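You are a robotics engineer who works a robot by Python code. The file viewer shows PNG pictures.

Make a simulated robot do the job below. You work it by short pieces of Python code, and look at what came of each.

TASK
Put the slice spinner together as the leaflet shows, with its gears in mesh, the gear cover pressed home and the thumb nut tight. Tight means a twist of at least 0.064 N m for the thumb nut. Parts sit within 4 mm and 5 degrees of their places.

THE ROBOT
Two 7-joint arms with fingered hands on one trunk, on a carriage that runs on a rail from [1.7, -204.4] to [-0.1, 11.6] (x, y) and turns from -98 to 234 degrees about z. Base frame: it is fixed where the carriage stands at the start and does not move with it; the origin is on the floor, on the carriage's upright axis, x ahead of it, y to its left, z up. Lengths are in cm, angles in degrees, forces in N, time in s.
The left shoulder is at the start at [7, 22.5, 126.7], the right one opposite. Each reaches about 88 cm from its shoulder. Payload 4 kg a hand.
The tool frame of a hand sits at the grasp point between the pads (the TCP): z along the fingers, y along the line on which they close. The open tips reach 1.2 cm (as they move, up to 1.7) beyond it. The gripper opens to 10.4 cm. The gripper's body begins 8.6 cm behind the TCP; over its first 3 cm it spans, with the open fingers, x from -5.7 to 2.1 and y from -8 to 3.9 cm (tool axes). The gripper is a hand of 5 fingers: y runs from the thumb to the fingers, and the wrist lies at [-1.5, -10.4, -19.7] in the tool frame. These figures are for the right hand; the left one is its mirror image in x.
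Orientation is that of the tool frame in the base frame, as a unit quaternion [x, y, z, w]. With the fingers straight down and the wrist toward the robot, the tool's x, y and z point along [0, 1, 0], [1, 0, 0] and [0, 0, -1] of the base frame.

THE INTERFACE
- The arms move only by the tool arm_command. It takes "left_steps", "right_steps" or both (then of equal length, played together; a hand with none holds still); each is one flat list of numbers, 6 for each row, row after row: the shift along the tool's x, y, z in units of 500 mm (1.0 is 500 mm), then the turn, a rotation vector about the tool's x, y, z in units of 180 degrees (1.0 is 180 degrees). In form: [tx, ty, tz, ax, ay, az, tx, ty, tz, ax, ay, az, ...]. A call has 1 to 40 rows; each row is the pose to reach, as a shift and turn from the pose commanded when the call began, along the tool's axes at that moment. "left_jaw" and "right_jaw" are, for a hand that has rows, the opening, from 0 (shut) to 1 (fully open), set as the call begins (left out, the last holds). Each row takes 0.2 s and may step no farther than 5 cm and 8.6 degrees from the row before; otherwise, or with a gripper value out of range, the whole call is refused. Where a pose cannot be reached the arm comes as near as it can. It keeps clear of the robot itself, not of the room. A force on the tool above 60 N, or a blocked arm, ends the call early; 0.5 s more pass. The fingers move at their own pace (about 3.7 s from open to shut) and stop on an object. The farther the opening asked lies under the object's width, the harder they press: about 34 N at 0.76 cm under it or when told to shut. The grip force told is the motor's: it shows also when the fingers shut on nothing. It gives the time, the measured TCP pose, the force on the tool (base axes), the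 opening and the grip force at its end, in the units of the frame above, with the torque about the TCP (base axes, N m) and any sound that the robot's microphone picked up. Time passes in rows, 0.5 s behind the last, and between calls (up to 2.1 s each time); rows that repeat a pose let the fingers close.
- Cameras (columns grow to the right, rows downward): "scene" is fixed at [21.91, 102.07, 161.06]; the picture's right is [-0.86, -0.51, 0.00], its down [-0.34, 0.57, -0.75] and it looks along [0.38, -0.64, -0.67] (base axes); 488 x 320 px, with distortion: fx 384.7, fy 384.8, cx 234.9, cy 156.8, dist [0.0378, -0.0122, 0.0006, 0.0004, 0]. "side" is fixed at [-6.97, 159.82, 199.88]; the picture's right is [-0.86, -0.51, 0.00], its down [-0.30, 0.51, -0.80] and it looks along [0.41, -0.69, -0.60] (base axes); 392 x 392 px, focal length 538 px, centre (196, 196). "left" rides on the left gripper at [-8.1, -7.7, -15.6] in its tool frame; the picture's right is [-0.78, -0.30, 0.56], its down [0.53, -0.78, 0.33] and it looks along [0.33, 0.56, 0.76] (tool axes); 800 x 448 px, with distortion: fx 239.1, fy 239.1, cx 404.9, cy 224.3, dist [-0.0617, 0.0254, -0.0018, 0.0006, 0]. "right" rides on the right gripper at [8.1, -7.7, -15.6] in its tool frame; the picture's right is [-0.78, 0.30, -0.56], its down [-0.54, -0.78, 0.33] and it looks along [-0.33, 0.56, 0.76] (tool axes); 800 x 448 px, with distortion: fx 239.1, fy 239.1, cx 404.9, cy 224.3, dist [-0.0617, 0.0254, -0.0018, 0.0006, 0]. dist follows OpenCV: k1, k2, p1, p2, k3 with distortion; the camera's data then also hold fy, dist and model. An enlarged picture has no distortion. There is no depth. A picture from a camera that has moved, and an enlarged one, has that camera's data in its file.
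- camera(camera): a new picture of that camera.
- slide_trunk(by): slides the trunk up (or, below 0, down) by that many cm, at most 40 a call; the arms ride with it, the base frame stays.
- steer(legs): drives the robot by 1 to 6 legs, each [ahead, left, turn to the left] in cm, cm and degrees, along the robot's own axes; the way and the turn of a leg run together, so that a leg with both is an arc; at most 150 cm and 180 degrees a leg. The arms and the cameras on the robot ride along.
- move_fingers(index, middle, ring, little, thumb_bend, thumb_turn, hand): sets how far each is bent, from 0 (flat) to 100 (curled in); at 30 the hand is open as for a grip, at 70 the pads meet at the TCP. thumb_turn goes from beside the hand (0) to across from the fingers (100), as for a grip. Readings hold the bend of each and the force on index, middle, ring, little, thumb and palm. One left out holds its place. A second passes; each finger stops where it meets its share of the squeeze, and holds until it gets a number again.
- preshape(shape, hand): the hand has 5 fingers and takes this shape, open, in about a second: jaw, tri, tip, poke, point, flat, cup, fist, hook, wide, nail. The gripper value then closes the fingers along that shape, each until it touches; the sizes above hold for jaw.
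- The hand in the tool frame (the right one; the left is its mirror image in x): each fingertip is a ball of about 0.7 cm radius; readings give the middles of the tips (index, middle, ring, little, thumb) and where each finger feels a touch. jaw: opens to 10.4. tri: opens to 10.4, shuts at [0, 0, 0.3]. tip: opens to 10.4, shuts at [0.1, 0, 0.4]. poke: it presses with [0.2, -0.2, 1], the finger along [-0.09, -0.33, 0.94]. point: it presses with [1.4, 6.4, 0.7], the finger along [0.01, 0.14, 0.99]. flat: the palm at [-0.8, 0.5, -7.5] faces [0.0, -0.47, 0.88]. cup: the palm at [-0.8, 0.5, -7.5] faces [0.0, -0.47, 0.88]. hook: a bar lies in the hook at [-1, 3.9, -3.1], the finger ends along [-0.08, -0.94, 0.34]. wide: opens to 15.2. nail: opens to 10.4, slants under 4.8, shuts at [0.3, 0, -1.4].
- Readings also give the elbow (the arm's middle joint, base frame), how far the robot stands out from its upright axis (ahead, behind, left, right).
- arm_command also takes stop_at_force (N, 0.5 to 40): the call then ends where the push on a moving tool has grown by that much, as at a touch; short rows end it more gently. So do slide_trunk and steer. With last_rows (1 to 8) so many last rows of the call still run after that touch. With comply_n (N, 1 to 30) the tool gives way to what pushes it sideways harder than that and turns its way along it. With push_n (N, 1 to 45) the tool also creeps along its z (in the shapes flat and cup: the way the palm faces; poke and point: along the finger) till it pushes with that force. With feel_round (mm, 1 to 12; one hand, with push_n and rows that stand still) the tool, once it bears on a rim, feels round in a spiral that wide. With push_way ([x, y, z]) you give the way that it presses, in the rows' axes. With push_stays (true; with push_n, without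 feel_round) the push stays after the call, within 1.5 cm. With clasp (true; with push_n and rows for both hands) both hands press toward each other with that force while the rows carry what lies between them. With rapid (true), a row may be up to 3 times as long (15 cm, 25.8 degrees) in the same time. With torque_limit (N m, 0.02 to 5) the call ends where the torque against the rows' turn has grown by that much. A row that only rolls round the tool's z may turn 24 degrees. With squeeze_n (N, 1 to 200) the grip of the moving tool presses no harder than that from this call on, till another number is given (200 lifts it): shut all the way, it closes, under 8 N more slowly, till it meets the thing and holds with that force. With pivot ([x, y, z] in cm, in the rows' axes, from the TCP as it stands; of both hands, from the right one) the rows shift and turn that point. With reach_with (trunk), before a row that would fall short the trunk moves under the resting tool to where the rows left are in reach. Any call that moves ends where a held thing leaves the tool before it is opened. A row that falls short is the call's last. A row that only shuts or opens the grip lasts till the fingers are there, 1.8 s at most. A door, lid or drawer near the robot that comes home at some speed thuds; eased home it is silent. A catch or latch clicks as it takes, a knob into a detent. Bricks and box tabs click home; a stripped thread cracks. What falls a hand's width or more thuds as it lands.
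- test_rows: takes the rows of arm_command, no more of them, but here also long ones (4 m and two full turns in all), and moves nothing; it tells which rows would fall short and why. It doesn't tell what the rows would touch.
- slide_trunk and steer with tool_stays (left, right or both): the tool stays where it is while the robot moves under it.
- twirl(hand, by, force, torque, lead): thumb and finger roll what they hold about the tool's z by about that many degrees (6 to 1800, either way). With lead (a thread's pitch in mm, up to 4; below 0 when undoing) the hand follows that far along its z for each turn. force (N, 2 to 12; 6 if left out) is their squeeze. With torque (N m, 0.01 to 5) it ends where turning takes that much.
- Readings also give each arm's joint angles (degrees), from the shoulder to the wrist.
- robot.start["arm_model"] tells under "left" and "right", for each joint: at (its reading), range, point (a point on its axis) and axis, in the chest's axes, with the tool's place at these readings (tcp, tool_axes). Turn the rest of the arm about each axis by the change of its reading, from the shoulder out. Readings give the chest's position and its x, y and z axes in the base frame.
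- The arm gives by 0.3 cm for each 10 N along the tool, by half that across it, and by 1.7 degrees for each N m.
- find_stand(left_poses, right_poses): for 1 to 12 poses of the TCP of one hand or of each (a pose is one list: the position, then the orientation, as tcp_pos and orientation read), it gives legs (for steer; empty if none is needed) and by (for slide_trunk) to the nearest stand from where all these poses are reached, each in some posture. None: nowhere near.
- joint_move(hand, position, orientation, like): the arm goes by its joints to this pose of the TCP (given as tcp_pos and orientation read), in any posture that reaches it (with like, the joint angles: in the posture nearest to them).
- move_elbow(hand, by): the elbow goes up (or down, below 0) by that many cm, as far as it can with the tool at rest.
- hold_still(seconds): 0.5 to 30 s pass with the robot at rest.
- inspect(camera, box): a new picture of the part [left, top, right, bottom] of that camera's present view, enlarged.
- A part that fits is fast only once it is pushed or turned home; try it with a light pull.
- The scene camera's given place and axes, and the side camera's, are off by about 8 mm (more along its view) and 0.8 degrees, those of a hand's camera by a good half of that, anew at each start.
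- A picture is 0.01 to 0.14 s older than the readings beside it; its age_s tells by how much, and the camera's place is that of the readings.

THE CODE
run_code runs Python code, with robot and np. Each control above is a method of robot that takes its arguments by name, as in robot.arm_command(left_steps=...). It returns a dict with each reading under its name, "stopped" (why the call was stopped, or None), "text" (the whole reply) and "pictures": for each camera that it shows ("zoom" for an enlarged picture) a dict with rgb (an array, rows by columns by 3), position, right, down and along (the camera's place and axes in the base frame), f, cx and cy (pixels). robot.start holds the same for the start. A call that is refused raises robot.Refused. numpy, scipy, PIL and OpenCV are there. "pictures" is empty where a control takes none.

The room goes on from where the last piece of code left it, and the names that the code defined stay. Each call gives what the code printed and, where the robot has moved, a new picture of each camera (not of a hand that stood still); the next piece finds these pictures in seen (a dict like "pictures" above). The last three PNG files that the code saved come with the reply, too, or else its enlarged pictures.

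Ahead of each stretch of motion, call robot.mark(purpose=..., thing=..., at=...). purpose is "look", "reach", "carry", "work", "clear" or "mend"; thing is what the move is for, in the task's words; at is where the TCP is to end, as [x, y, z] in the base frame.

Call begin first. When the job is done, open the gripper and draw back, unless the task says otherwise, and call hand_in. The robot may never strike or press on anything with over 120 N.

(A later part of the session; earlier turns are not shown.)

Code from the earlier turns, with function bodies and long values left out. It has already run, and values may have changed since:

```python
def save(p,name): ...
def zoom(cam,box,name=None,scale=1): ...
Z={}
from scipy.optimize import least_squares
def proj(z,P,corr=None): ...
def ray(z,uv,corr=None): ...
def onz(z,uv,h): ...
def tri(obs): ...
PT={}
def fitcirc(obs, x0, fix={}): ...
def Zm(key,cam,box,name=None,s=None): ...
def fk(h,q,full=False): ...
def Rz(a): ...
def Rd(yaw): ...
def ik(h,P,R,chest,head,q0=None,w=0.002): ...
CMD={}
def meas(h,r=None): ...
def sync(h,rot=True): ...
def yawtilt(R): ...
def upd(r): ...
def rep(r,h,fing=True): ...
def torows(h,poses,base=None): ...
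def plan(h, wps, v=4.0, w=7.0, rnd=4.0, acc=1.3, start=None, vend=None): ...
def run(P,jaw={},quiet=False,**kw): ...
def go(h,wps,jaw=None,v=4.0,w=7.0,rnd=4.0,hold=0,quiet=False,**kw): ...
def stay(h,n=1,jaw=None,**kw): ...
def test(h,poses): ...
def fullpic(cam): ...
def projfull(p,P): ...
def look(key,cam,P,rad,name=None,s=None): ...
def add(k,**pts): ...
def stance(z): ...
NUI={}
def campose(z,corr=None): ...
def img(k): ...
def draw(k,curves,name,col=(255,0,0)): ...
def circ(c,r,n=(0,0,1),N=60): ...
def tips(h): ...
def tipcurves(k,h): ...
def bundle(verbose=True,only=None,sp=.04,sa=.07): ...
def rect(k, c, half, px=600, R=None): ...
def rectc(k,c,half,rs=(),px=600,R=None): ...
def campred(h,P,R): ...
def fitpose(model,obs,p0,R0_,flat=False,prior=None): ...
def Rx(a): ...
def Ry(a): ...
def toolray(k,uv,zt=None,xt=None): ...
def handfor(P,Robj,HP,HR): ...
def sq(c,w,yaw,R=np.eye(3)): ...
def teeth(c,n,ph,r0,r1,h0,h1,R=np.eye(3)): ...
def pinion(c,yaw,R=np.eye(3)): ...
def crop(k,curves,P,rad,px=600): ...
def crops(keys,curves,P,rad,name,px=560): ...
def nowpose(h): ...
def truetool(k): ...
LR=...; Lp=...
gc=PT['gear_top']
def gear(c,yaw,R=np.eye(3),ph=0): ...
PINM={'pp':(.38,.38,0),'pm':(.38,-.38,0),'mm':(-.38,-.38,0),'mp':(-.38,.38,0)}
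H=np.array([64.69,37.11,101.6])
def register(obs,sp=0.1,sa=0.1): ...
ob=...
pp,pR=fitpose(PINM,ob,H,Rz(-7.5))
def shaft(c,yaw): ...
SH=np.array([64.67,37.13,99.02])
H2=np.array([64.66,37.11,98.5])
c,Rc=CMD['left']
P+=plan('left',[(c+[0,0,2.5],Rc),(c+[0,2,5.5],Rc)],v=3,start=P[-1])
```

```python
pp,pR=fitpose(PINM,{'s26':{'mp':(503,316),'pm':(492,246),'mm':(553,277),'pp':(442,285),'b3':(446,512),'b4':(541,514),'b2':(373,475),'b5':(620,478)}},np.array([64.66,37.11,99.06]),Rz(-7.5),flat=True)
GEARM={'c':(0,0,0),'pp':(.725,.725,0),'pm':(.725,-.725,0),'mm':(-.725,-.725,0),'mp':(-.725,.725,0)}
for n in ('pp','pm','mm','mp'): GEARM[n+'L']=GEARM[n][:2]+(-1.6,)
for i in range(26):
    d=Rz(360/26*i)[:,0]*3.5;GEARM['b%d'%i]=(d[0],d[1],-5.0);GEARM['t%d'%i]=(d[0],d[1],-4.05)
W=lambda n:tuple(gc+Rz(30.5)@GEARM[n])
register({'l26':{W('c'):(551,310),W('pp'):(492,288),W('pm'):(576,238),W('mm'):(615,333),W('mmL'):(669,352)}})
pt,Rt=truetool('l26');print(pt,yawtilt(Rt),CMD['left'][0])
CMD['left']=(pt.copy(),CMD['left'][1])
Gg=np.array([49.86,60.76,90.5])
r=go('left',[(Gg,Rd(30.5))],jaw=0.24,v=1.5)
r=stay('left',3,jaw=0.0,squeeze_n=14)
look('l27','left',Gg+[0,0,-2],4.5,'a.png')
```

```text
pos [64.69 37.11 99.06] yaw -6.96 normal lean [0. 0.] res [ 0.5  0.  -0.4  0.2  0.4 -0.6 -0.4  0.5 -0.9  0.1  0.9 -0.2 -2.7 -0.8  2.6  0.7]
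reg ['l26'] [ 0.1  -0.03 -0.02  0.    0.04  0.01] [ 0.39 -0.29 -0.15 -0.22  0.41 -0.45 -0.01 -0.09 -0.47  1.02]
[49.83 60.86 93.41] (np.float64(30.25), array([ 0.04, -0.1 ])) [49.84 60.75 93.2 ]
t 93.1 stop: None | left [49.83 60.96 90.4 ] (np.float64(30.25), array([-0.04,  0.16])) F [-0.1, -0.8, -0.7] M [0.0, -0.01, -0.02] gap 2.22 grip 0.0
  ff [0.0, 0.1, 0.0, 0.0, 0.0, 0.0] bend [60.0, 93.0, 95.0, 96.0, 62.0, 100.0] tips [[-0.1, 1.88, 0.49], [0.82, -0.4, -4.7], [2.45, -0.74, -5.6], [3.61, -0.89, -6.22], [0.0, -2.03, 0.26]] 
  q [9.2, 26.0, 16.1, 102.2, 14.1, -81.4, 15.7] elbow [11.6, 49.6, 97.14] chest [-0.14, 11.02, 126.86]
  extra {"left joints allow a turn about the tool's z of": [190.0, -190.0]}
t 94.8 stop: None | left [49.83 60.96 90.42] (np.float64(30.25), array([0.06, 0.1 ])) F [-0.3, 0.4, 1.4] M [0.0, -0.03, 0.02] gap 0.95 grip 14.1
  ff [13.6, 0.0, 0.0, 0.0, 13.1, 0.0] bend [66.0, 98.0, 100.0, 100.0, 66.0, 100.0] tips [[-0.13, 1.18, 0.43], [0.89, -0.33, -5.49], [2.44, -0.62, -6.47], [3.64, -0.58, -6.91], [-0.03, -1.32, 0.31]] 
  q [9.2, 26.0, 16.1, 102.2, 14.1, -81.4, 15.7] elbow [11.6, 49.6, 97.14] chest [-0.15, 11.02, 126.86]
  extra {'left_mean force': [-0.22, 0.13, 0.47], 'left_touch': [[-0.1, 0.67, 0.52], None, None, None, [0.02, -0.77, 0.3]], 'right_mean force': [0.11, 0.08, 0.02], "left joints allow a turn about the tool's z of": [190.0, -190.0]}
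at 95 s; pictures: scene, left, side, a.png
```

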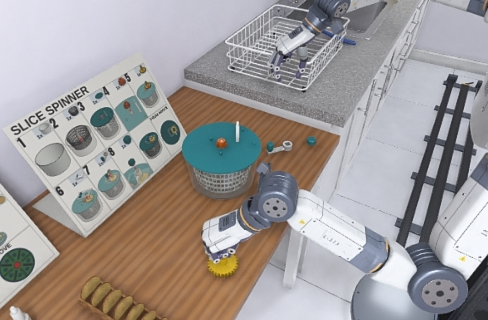

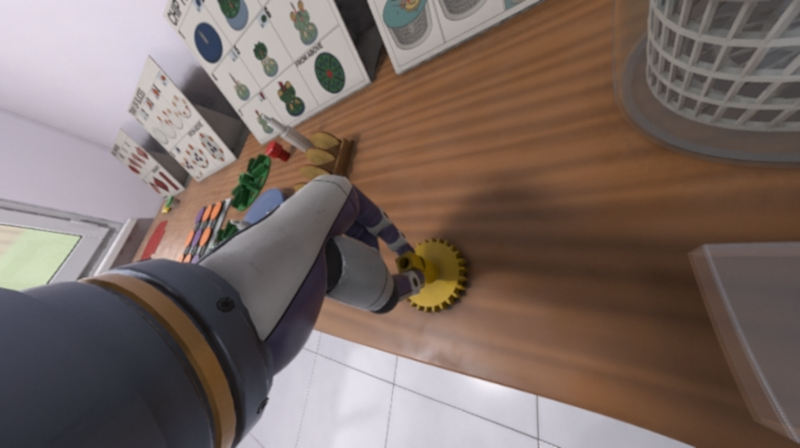

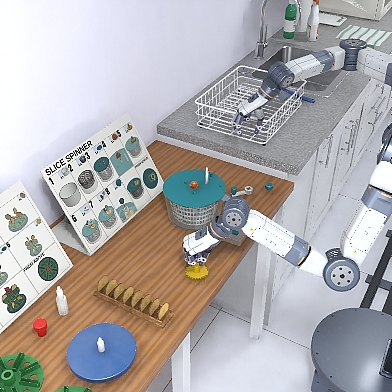

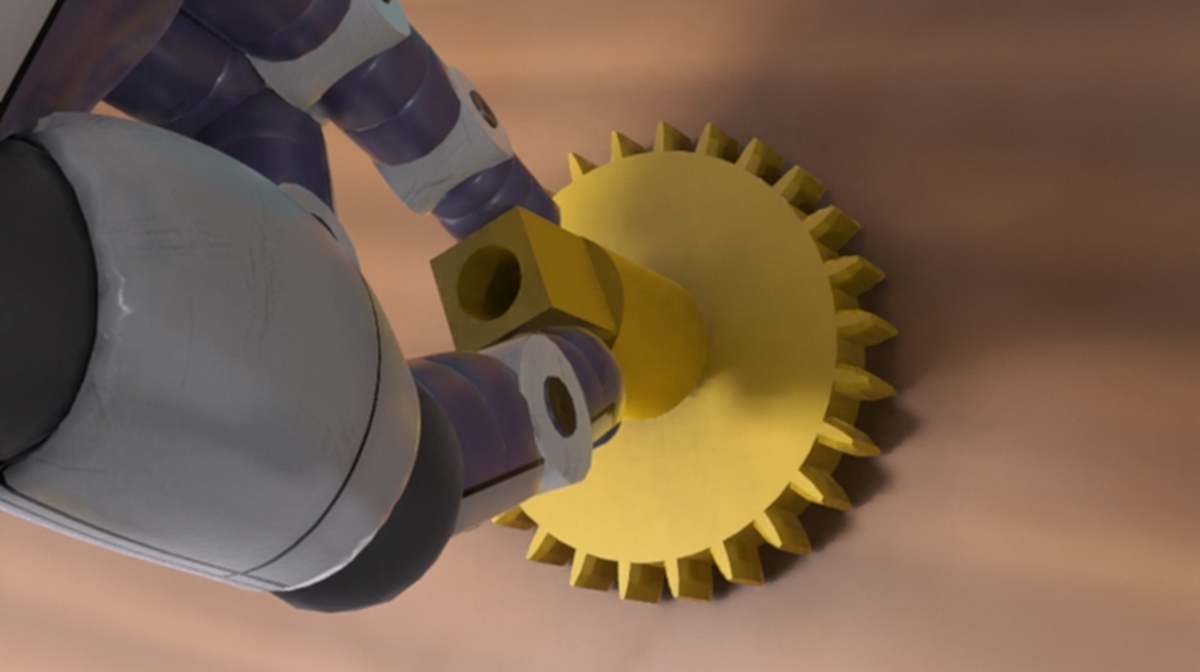

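```python
PO=np.array([62.13,33.33])
robot.mark(purpose='carry',thing='big gear',at=[*PO,102])
H=np.array([*PO,108.9])
P=plan('left',[([50.2,60,102],Rd(28)),([61.4,35,111.5],Rd(18.5)),(H,Rd(17.6))],v=3.2,rnd=6)
test('left',P)
r=run({'left':P})
look('l28','left',H+[0,0,-4],7,'a.png');look('s28','scene',H+[0,0,-3.8],4.5,'b.png');look('r28','right',H+[0,0,-6.5],4.5,'c.png')
```

```text
every row is in reach
left fingertips at the last pose, as now bent (base frame): [[63.2, 33.5, 108.4], [61.6, 34.1, 114.3], [60.8, 35.5, 115.2], [60.5, 36.5, 115.7], [60.9, 32.9, 108.5]]
t 98.5 stop: None | left [ 62.27  33.32 108.74] (np.float64(17.57), array([-0.21,  0.3 ])) F [-0.6, -0.1, -1.5] M [0.03, 0.01, 0.0] gap 0.94 grip 13.7
  ff [13.5, 0.0, 0.0, 0.1, 13.0, 0.0] bend [66.0, 100.0, 100.0, 100.0, 66.0, 100.0] tips [[-0.13, 1.18, 0.43], [0.77, -0.19, -5.88], [2.44, -0.4, -6.63], [3.72, -0.56, -7.02], [-0.03, -1.32, 0.31]] 
  q [48.3, 12.2, -20.1, 98.3, 7.3, -108.5, 31.2] elbow [31.63, 41.85, 105.73] chest [-0.13, 11.01, 126.82]
  extra {'left_touch': [[-0.03, 0.73, 0.45], None, None, None, [-0.08, -0.82, 0.28]], "left joints allow a turn about the tool's z of": [150.0, -20.0]}
at 98 s; pictures: scene, left, side, a.png, b.png, c.png
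```

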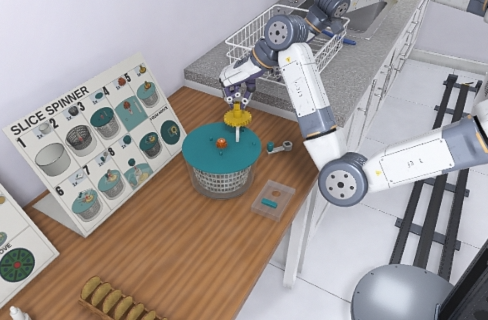

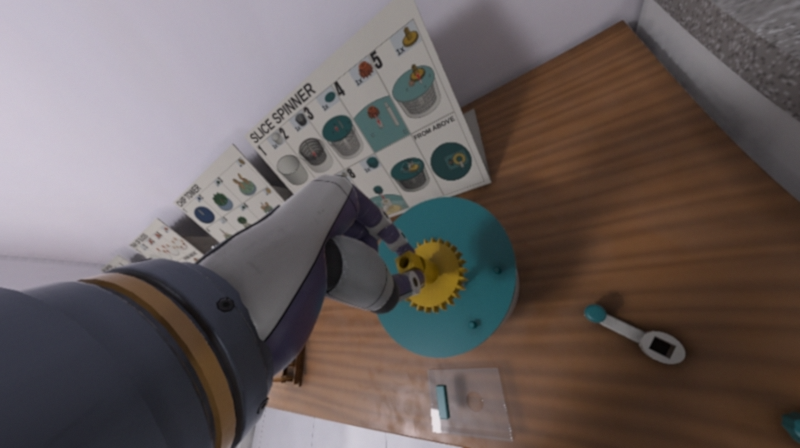

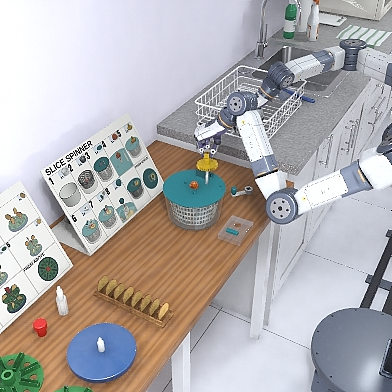

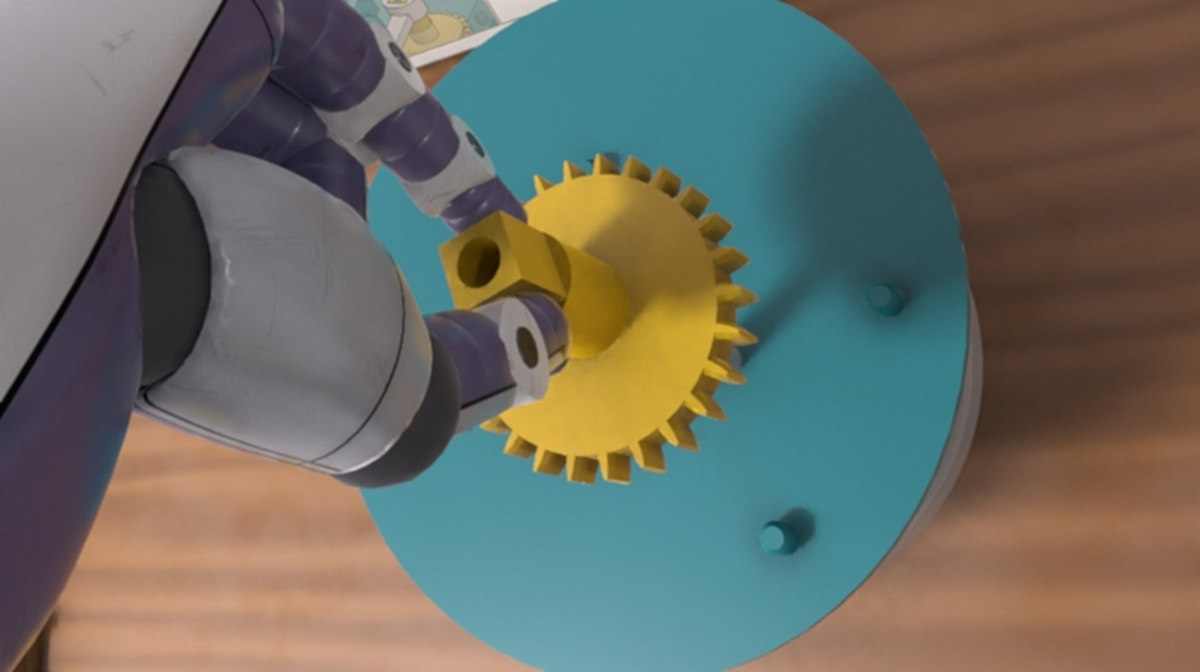

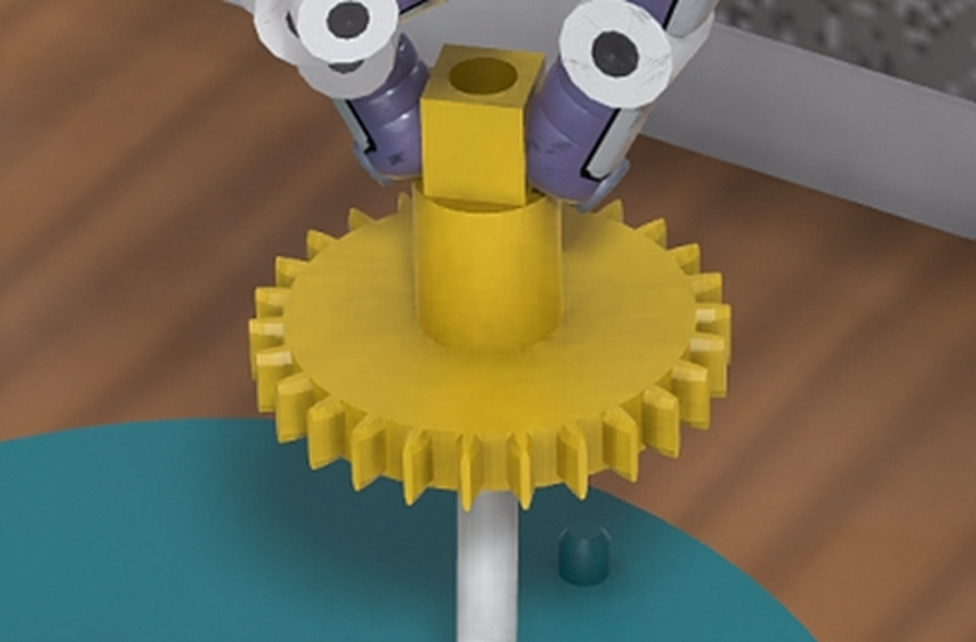

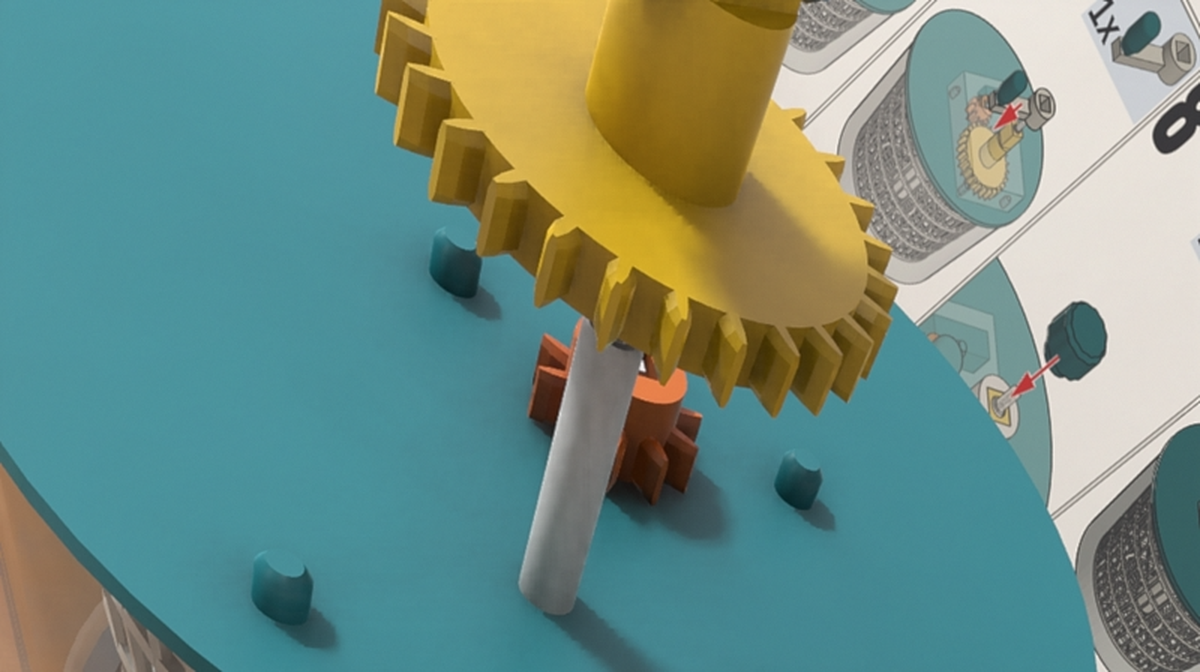

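```python
PT['Lpb']=Lp+LR@np.array([4.55,0,0])
register({'l28':{'La':(879,296),'Lb':(772,538)}})
register({'r28':{'Lb':(285,562),'Lc':(461,239),'Ld':(805,459)}})
def assign(model,k,pts,p,R,pref):
    ns=[n for n in model if n.startswith(pref)];uv=proj(k,np.array([p+R@np.array(model[n]) for n in ns]))
    return {ns[int(np.argmin(np.linalg.norm(uv-q,axis=1)))]:q for q in pts}
ob={'l28':{'c':(479,262),'pp':(438,247),'pm':(499,210),'mm':(522,279),'mmL':(565,299)},'s28':{'c':(483,76),'pp':(420,98),'mp':(523,107),'mm':(545,53),'pm':(444,44),'ppL':(423,196),'mpL':(526,205)}}
gp,gR=fitpose(GEARM,ob,H,Rz(17.6))
ob['s28'].update(assign(GEARM,'s28',[(468,511),(526,510),(409,506),(356,491),(312,470),(583,500),(635,482),(677,457)],gp,gR,'b'))
ob['r28']=assign(GEARM,'r28',[(600,351),(663,385),(722,407),(775,418),(817,415),(537,307),(478,256),(429,200),(393,146)],gp,gR,'b')
ob['l28'].update(assign(GEARM,'l28',[(760,299),(758,341),(747,381),(750,260),(725,418)],gp,gR,'b'))
gp,gR=fitpose(GEARM,ob,H,Rz(17.6));print('bottom',gp-5*gR[:,2],'post',PT['Lpt'],PT['Lpb'])
def postm():
    b=np.array([*PT['Lpt'][:2],Lp[2]]);return [circ(b,.44),circ(b+[0,0,5.05],.44),circ(b+[0,0,3],.44),circ(PT['Lpt'],.2)]
crops(['l28','s28','r28'],gear(gp,0,gR)+postm(),gp-[0,0,5.2],4.4,'a.png',px=640)
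```

```text
reg ['l28'] [-0.02 -0.01  0.05  0.01 -0.01  0.01] [-0.05  0.49  0.01 -0.5 ]
reg ['r28'] [ 0.07  0.02  0.02 -0.02 -0.01 -0.01] [ 0.77 -0.35 -1.29 -0.31  0.63  0.81]
pos [ 62.28  33.31 109.3 ] yaw 17.71 normal lean [ 2.63 -0.8 ] res [-0.3  0.7  0.5  0.9  0.1  0.8 -0.1 -0.5  0.8  0.3 -0.3 -0.6  0.6 -0.5 -0.7  0.  -0.8  0.5 -0.4  0.2  1.2 -0.6 -1.2  0.1]
pos [ 62.26  33.32 109.31] yaw 17.88 normal lean [ 1.93 -0.22] res [-1.5  1.3 -0.7  1.7 -1.6  1.2 -1.4  0.   0.3 -0.4 -1.6 -0.  -0.5  0.  -0.4  1.6 -0.2 -0.4  1.5  2.5 -0.  -0.9  1.  -0.5 -0.2  0.7 -0.6 -0.1 -0.3 -1.   1.
 -1.4 -1.3 -0.1 -1.2  1.5  0.7  0.5 -0.7  0.  -1.   0.5 -1.9  0.   1.4  0.3  1.2  0.4  1.9  1.   0.1  1.6  0.8  2.2  1.7  2.7  1.2  1.6  1.8  2.2 -0.3  0.7
  0.1 -1.   0.1 -1.6  0.5 -4.1]
bottom [ 62.09  33.34 104.32] post [ 62.13  33.3  103.63] [62.12 33.35 97.36]
at 98 s; pictures: a.png
```

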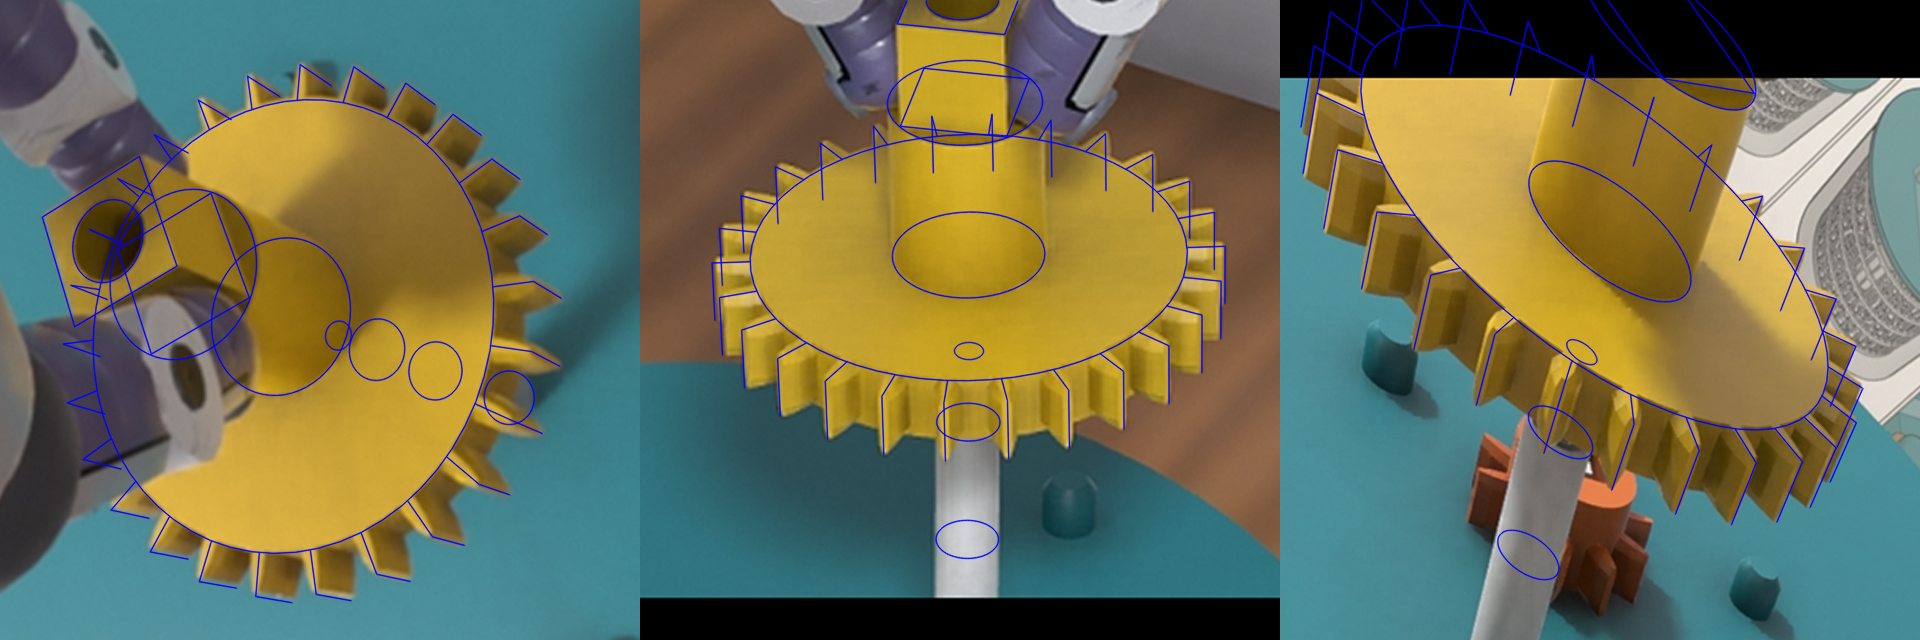

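```python
p,R=CMD['left'];HP,HR=R.T@(gp-p),R.T@gR
zs=[109.2,109.0,108.75,108.45,108.15,107.9,107.68,107.48,107.28,107.05,106.75,106.35,105.9,105.45,105.0,104.55,104.1,103.75,103.45,103.2,102.95,102.7,102.45,102.25,102.05]
P=[handfor([62.135,33.315,z],Rz(17.7),HP,HR) for z in zs]
r=run({'left':P},stop_at_force=4)
H3=np.array([63,34.5,99.5])
look('l29','left',H3,6,'a.png');look('s29','scene',H3,4.5,'b.png');look('r29','right',H3,4.5,'c.png')
```

```text
t 103.7 stop: None | left [ 62.    33.32 101.74] (np.float64(17.35), array([ 2.16, -0.16])) F [0.4, -1.0, 2.2] M [0.0, -0.04, 0.01] gap 0.94 grip 13.6
  ff [14.7, 0.1, 0.0, 0.1, 13.6, 0.1] bend [66.0, 100.0, 100.0, 100.0, 66.0, 100.0] tips [[-0.13, 1.18, 0.43], [0.77, -0.19, -5.88], [2.44, -0.4, -6.63], [3.72, -0.56, -7.02], [-0.03, -1.32, 0.31]] 
  q [38.5, 13.5, -20.7, 99.8, 4.9, -98.2, 33.2] elbow [27.55, 42.15, 101.91] chest [-0.18, 11.01, 126.83]
  extra {'left_touch': [[-0.09, 0.75, 0.48], None, None, None, [0.04, -0.77, 0.31]], "left joints allow a turn about the tool's z of": [160.0, -70.0]}
at 104 s; pictures: scene, left, side, a.png, b.png, c.png
```

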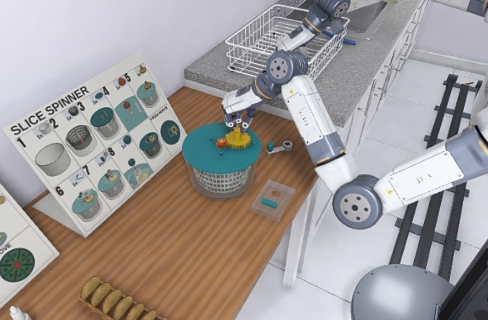

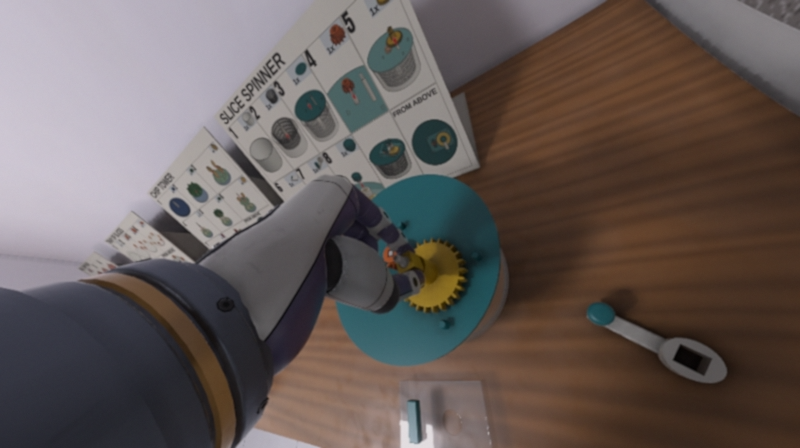

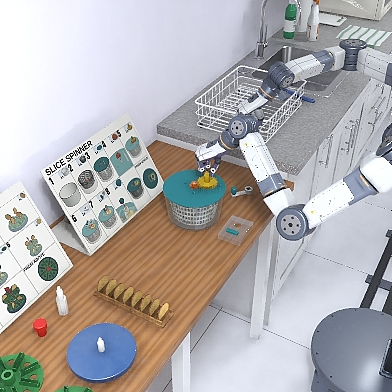

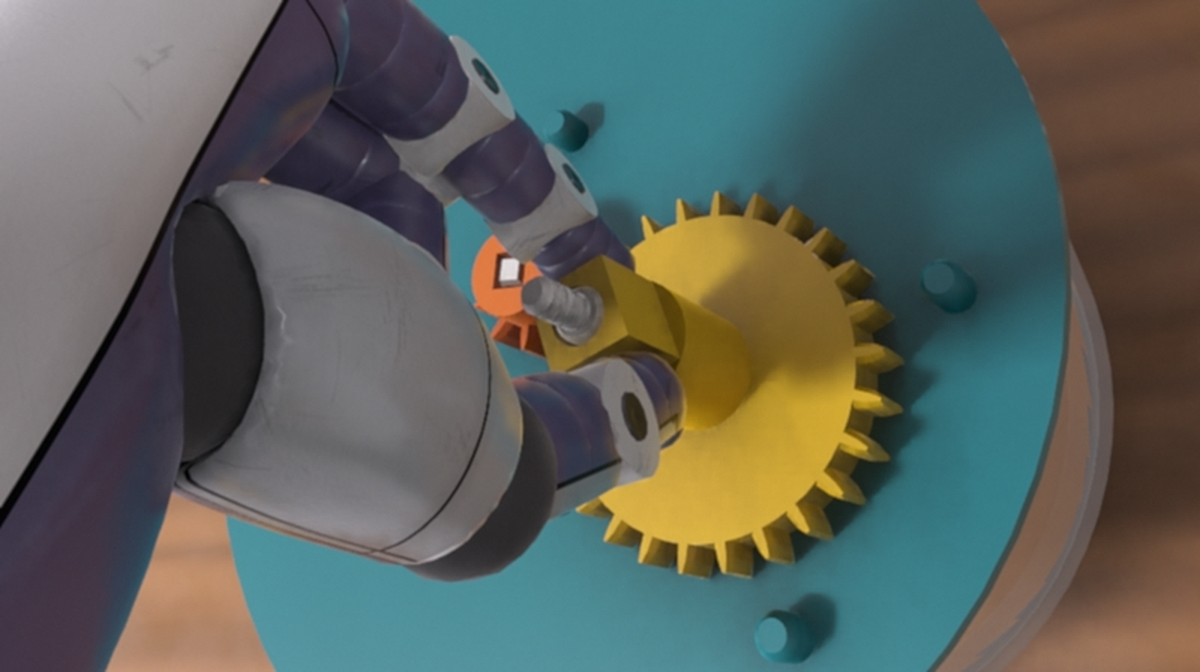

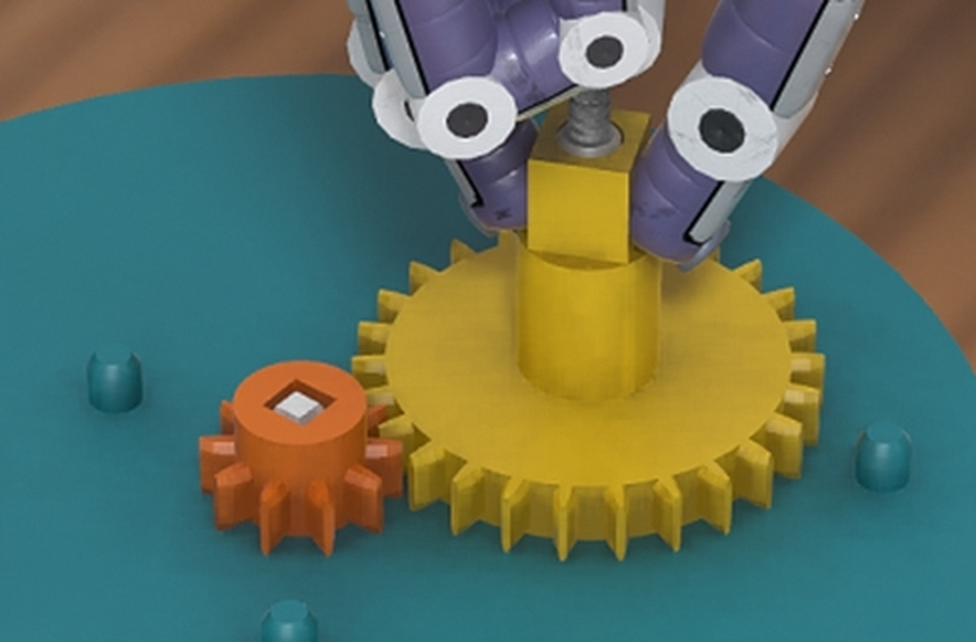

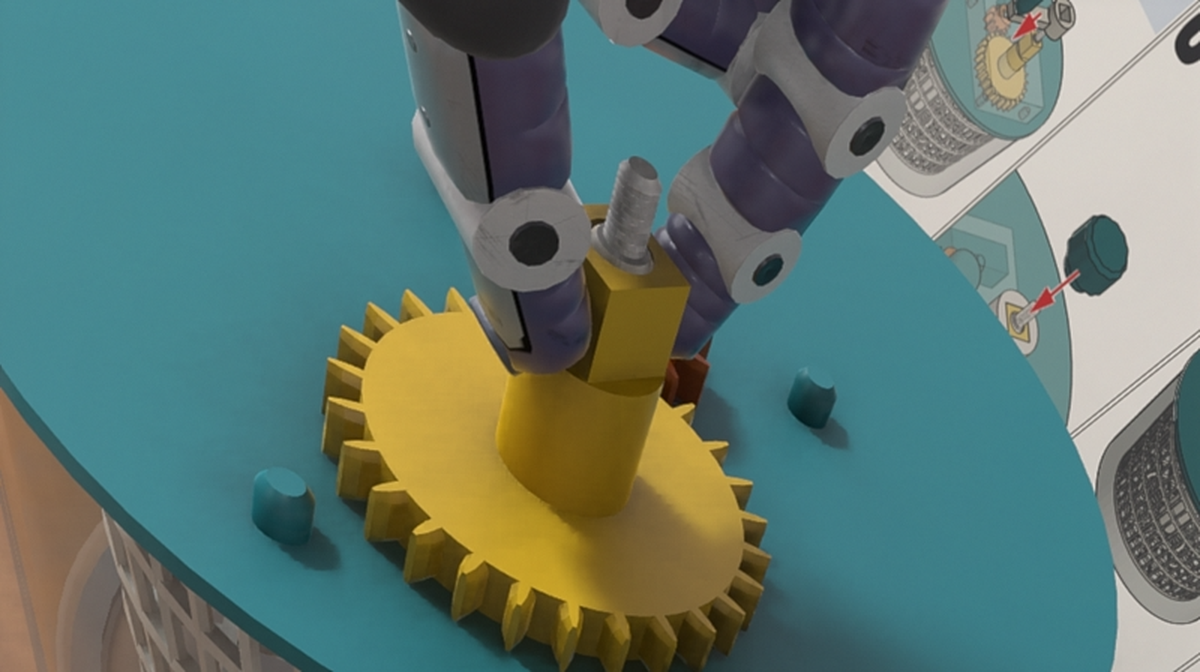

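```python
c,Rc=CMD['left']
robot.mark(purpose='clear',thing='big gear',at=list(c+[-2,0.5,6]))
P=[(c+[0,0,0.1],Rc),(c+[0,0,0.2],Rc),(c+[0,0,0.3],Rc)];P+=plan('left',[(c+[0,0,4.5],Rc),(c+[-3,0.8,6],Rd(14))],v=3,rnd=1.5,start=P[-1])
r=run({'left':P},{'left':0.4})
robot.mark(purpose='reach',thing='gear cover',at=[48.3,38.35,87.55])
r=upd(robot.preshape(shape='tri',hand='left'));rep(r,'left')
p3,R3=Z['r3_hand']['tool']
for n,uv,xt in [('mid PIP',(279,160),-0.15),('idx PIP',(313,202),1.7)]:
    c_,d_=ray('s3_hand',uv);c_=R3.T@(c_-p3);d_=R3.T@d_;print(n,c_+d_*(xt-c_[0])/d_[0])
cc=np.array([PT['cov_'+n] for n in 'abcd']);print(cc,cc.mean(0),PT['cov_hole'])
d=(cc[0]+cc[1]-cc[2]-cc[3])/2;print(np.degrees(np.arctan2(d[1],d[0])),np.linalg.norm(d),np.linalg.norm((cc[0]+cc[3]-cc[1]-cc[2])/2))
look('s30','scene',H3,5.5,'a.png');look('l30','left',[63.7,35.8,98],3,'b.png');look('s30h','scene',CMD['left'][0]+[0,0,4],9,'c.png')
```

```text
t 106.6 stop: None | left [ 59.01  34.07 107.49] (np.float64(14.13), array([-0.25,  0.05])) F [0.1, 0.5, 0.4] M [-0.04, -0.03, 0.0] gap 4.05 grip 0.1
  ff [0.0, 0.0, 0.1, 0.0, 0.0, 0.0] bend [53.0, 93.0, 95.0, 96.0, 53.0, 100.0] tips [[0.02, 2.83, 0.38], [0.8, -0.32, -4.69], [2.47, -0.72, -5.58], [3.62, -0.84, -6.16], [0.03, -2.88, 0.34]] 
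  q [42.8, 14.7, -17.8, 106.4, 10.1, -109.8, 28.7] elbow [29.49, 42.97, 103.69] chest [-0.14, 11.0, 126.82]
  extra {"left joints allow a turn about the tool's z of": [200.0, -10.0]}
t 107.5 stop: None | left [ 59.03  34.09 107.49] (np.float64(14.22), array([-0.25,  0.05])) F [0.4, -0.3, 0.3] M [0.0, 0.02, 0.01] gap 9.71 grip 0.0
  ff [0.0, 0.1, 0.1, 0.1, 0.0, 0.0] bend [32.0, 35.0, 95.0, 96.0, 30.0, 97.0] tips [[-0.76, 5.66, 0.22], [0.84, 5.12, 0.41], [2.47, -0.72, -5.58], [3.62, -0.84, -6.16], [0.03, -5.99, 0.22]] 
  q [42.8, 14.7, -17.8, 106.3, 10.1, -109.8, 28.7] elbow [29.49, 42.97, 103.69] chest [-0.15, 11.02, 126.82]
mid PIP [-0.15  5.43 -3.5 ]
idx PIP [ 1.7   4.17 -3.47]
[[52.41 33.12 87.95]
 [44.65 32.77 87.91]
 [44.18 43.53 88.03]
 [51.96 43.88 87.96]] [48.3  38.33 87.96] [48.34 36.87 88.03]
-87.5477731906811 10.765814415292134 7.779719114821418
at 108 s; pictures: scene, left, side, a.png, b.png, c.png
```

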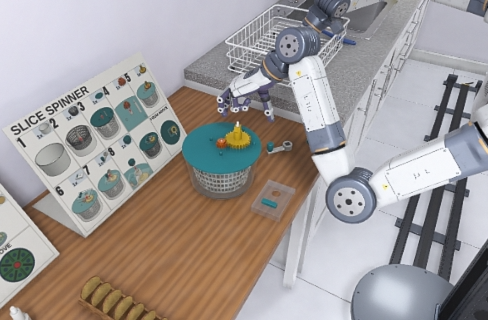

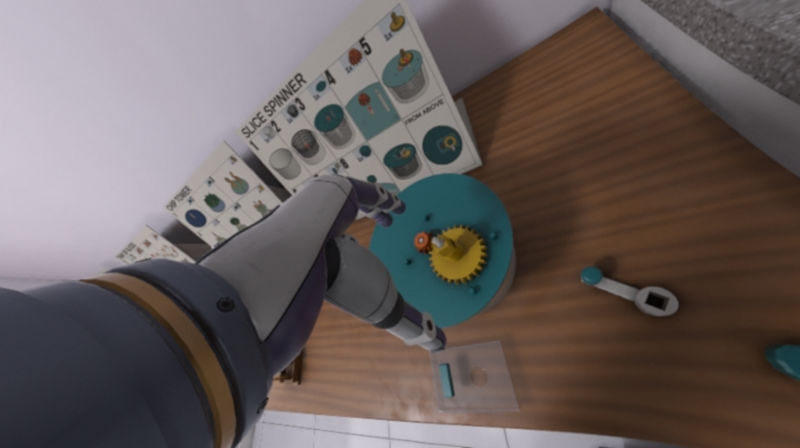

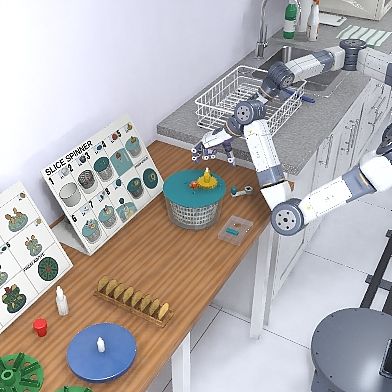

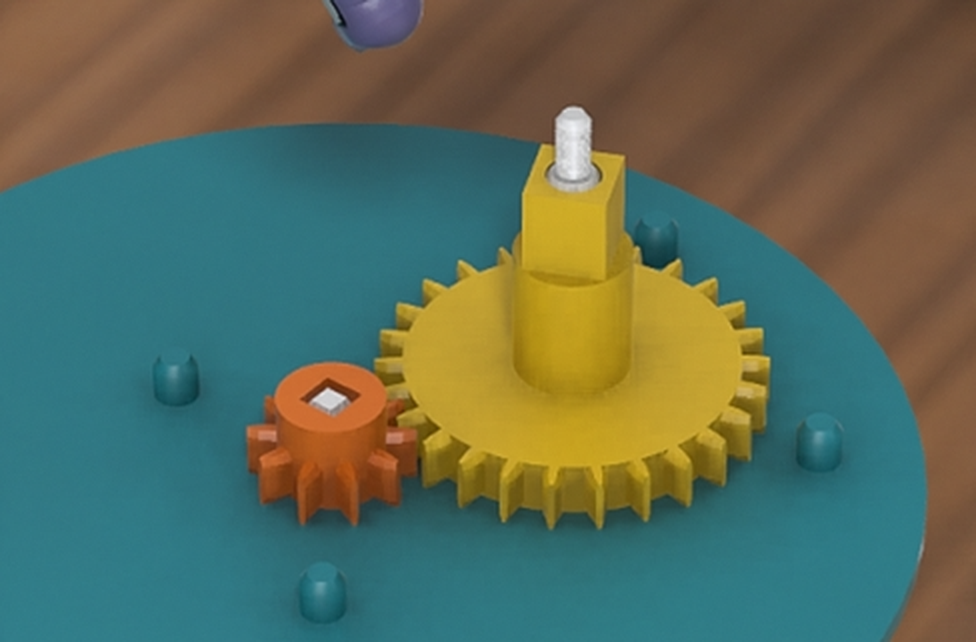

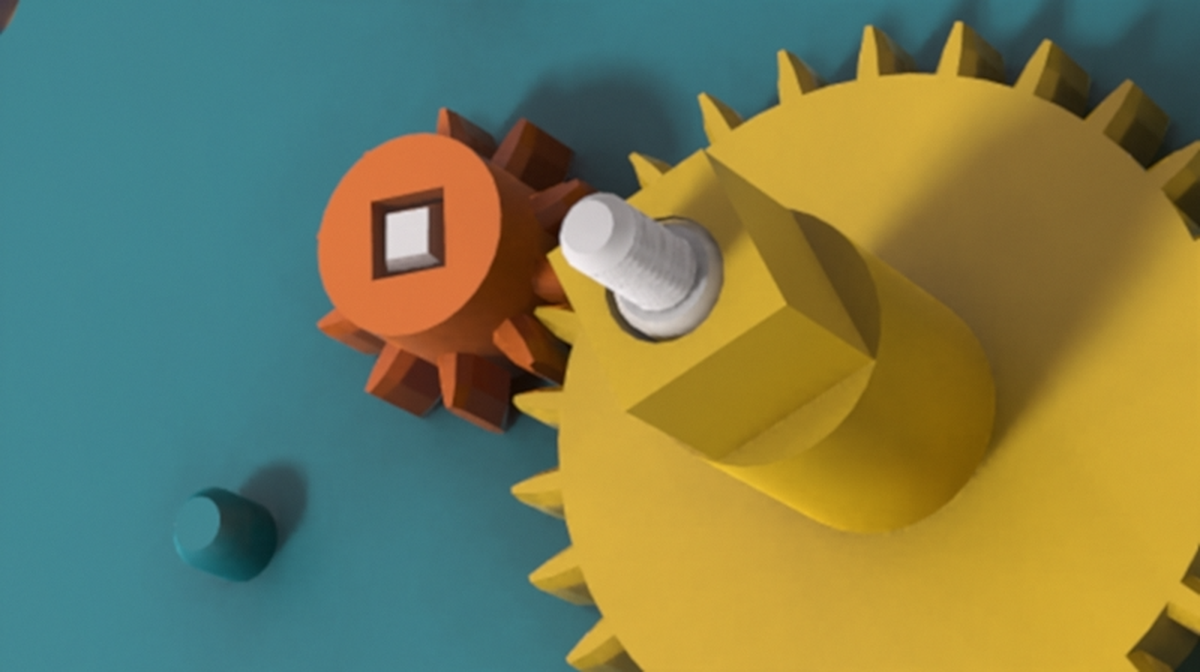

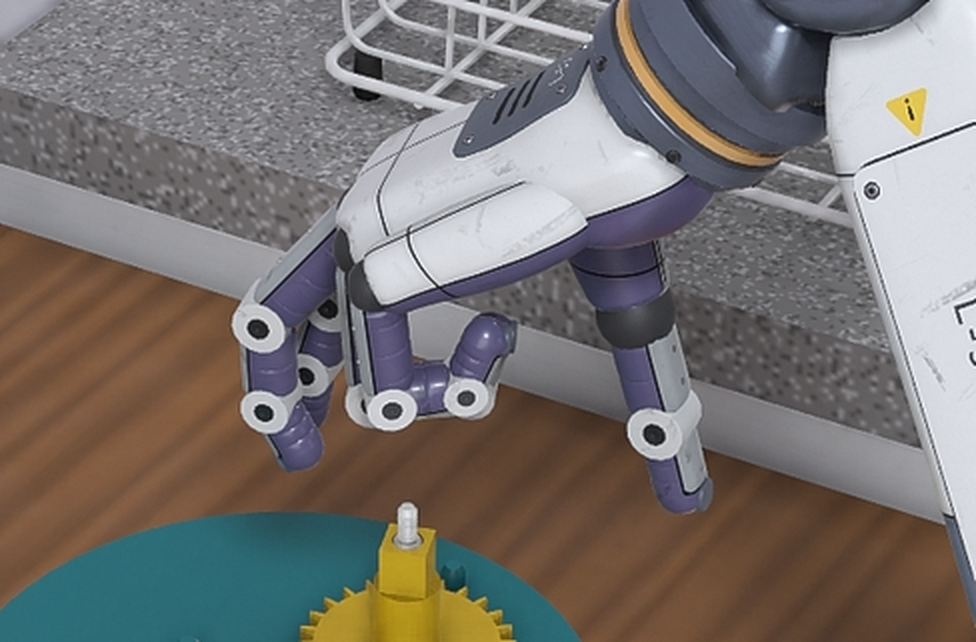

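```python
RC=Rd(2.45)@Rx(-1.5)
P=plan('left',[([46.2,38.2,106.5],RC),([46.6,38.25,93],RC),([47.9,38.3,89.6],RC)],v=3.5,rnd=5)
test('left',P+[([48.1,38.33,87.55],RC)])
r=run({'left':P},{'left':0.84})
look('l31','left',[48.3,38.3,88],7,'a.png');look('s31','scene',[50,38.3,90],7,'b.png');look('r31','right',[50,38.3,90],7,'c.png')
```

```text
every row is in reach
left fingertips at the last pose, as now bent (base frame): [[53.9, 37.7, 87.3], [53.7, 39.5, 87.3], [47.2, 40.8, 93.0], [47.0, 41.9, 93.6], [42.2, 38.1, 87.1]]
t 110.4 stop: None | left [47.87 38.32 89.38] (np.float64(2.59), array([1.05, 0.27])) F [0.2, -0.1, -0.1] M [-0.01, 0.0, -0.02] gap 8.8 grip 0.1
  ff [0.0, 0.1, 0.0, 0.0, 0.0, 0.0] bend [36.0, 37.0, 95.0, 96.0, 37.0, 98.0] tips [[-0.92, 5.06, 0.37], [0.88, 4.97, 0.42], [2.52, -0.72, -5.49], [3.68, -0.76, -6.23], [-0.02, -5.18, 0.26]] 
  q [4.2, 27.1, -10.7, 120.3, 15.8, -80.6, 21.7] elbow [9.17, 49.12, 96.66] chest [-0.14, 11.02, 126.85]
  extra {"left joints allow a turn about the tool's z of": [220.0, -90.0]}
at 110 s; pictures: scene, left, side, a.png, b.png, c.png
```

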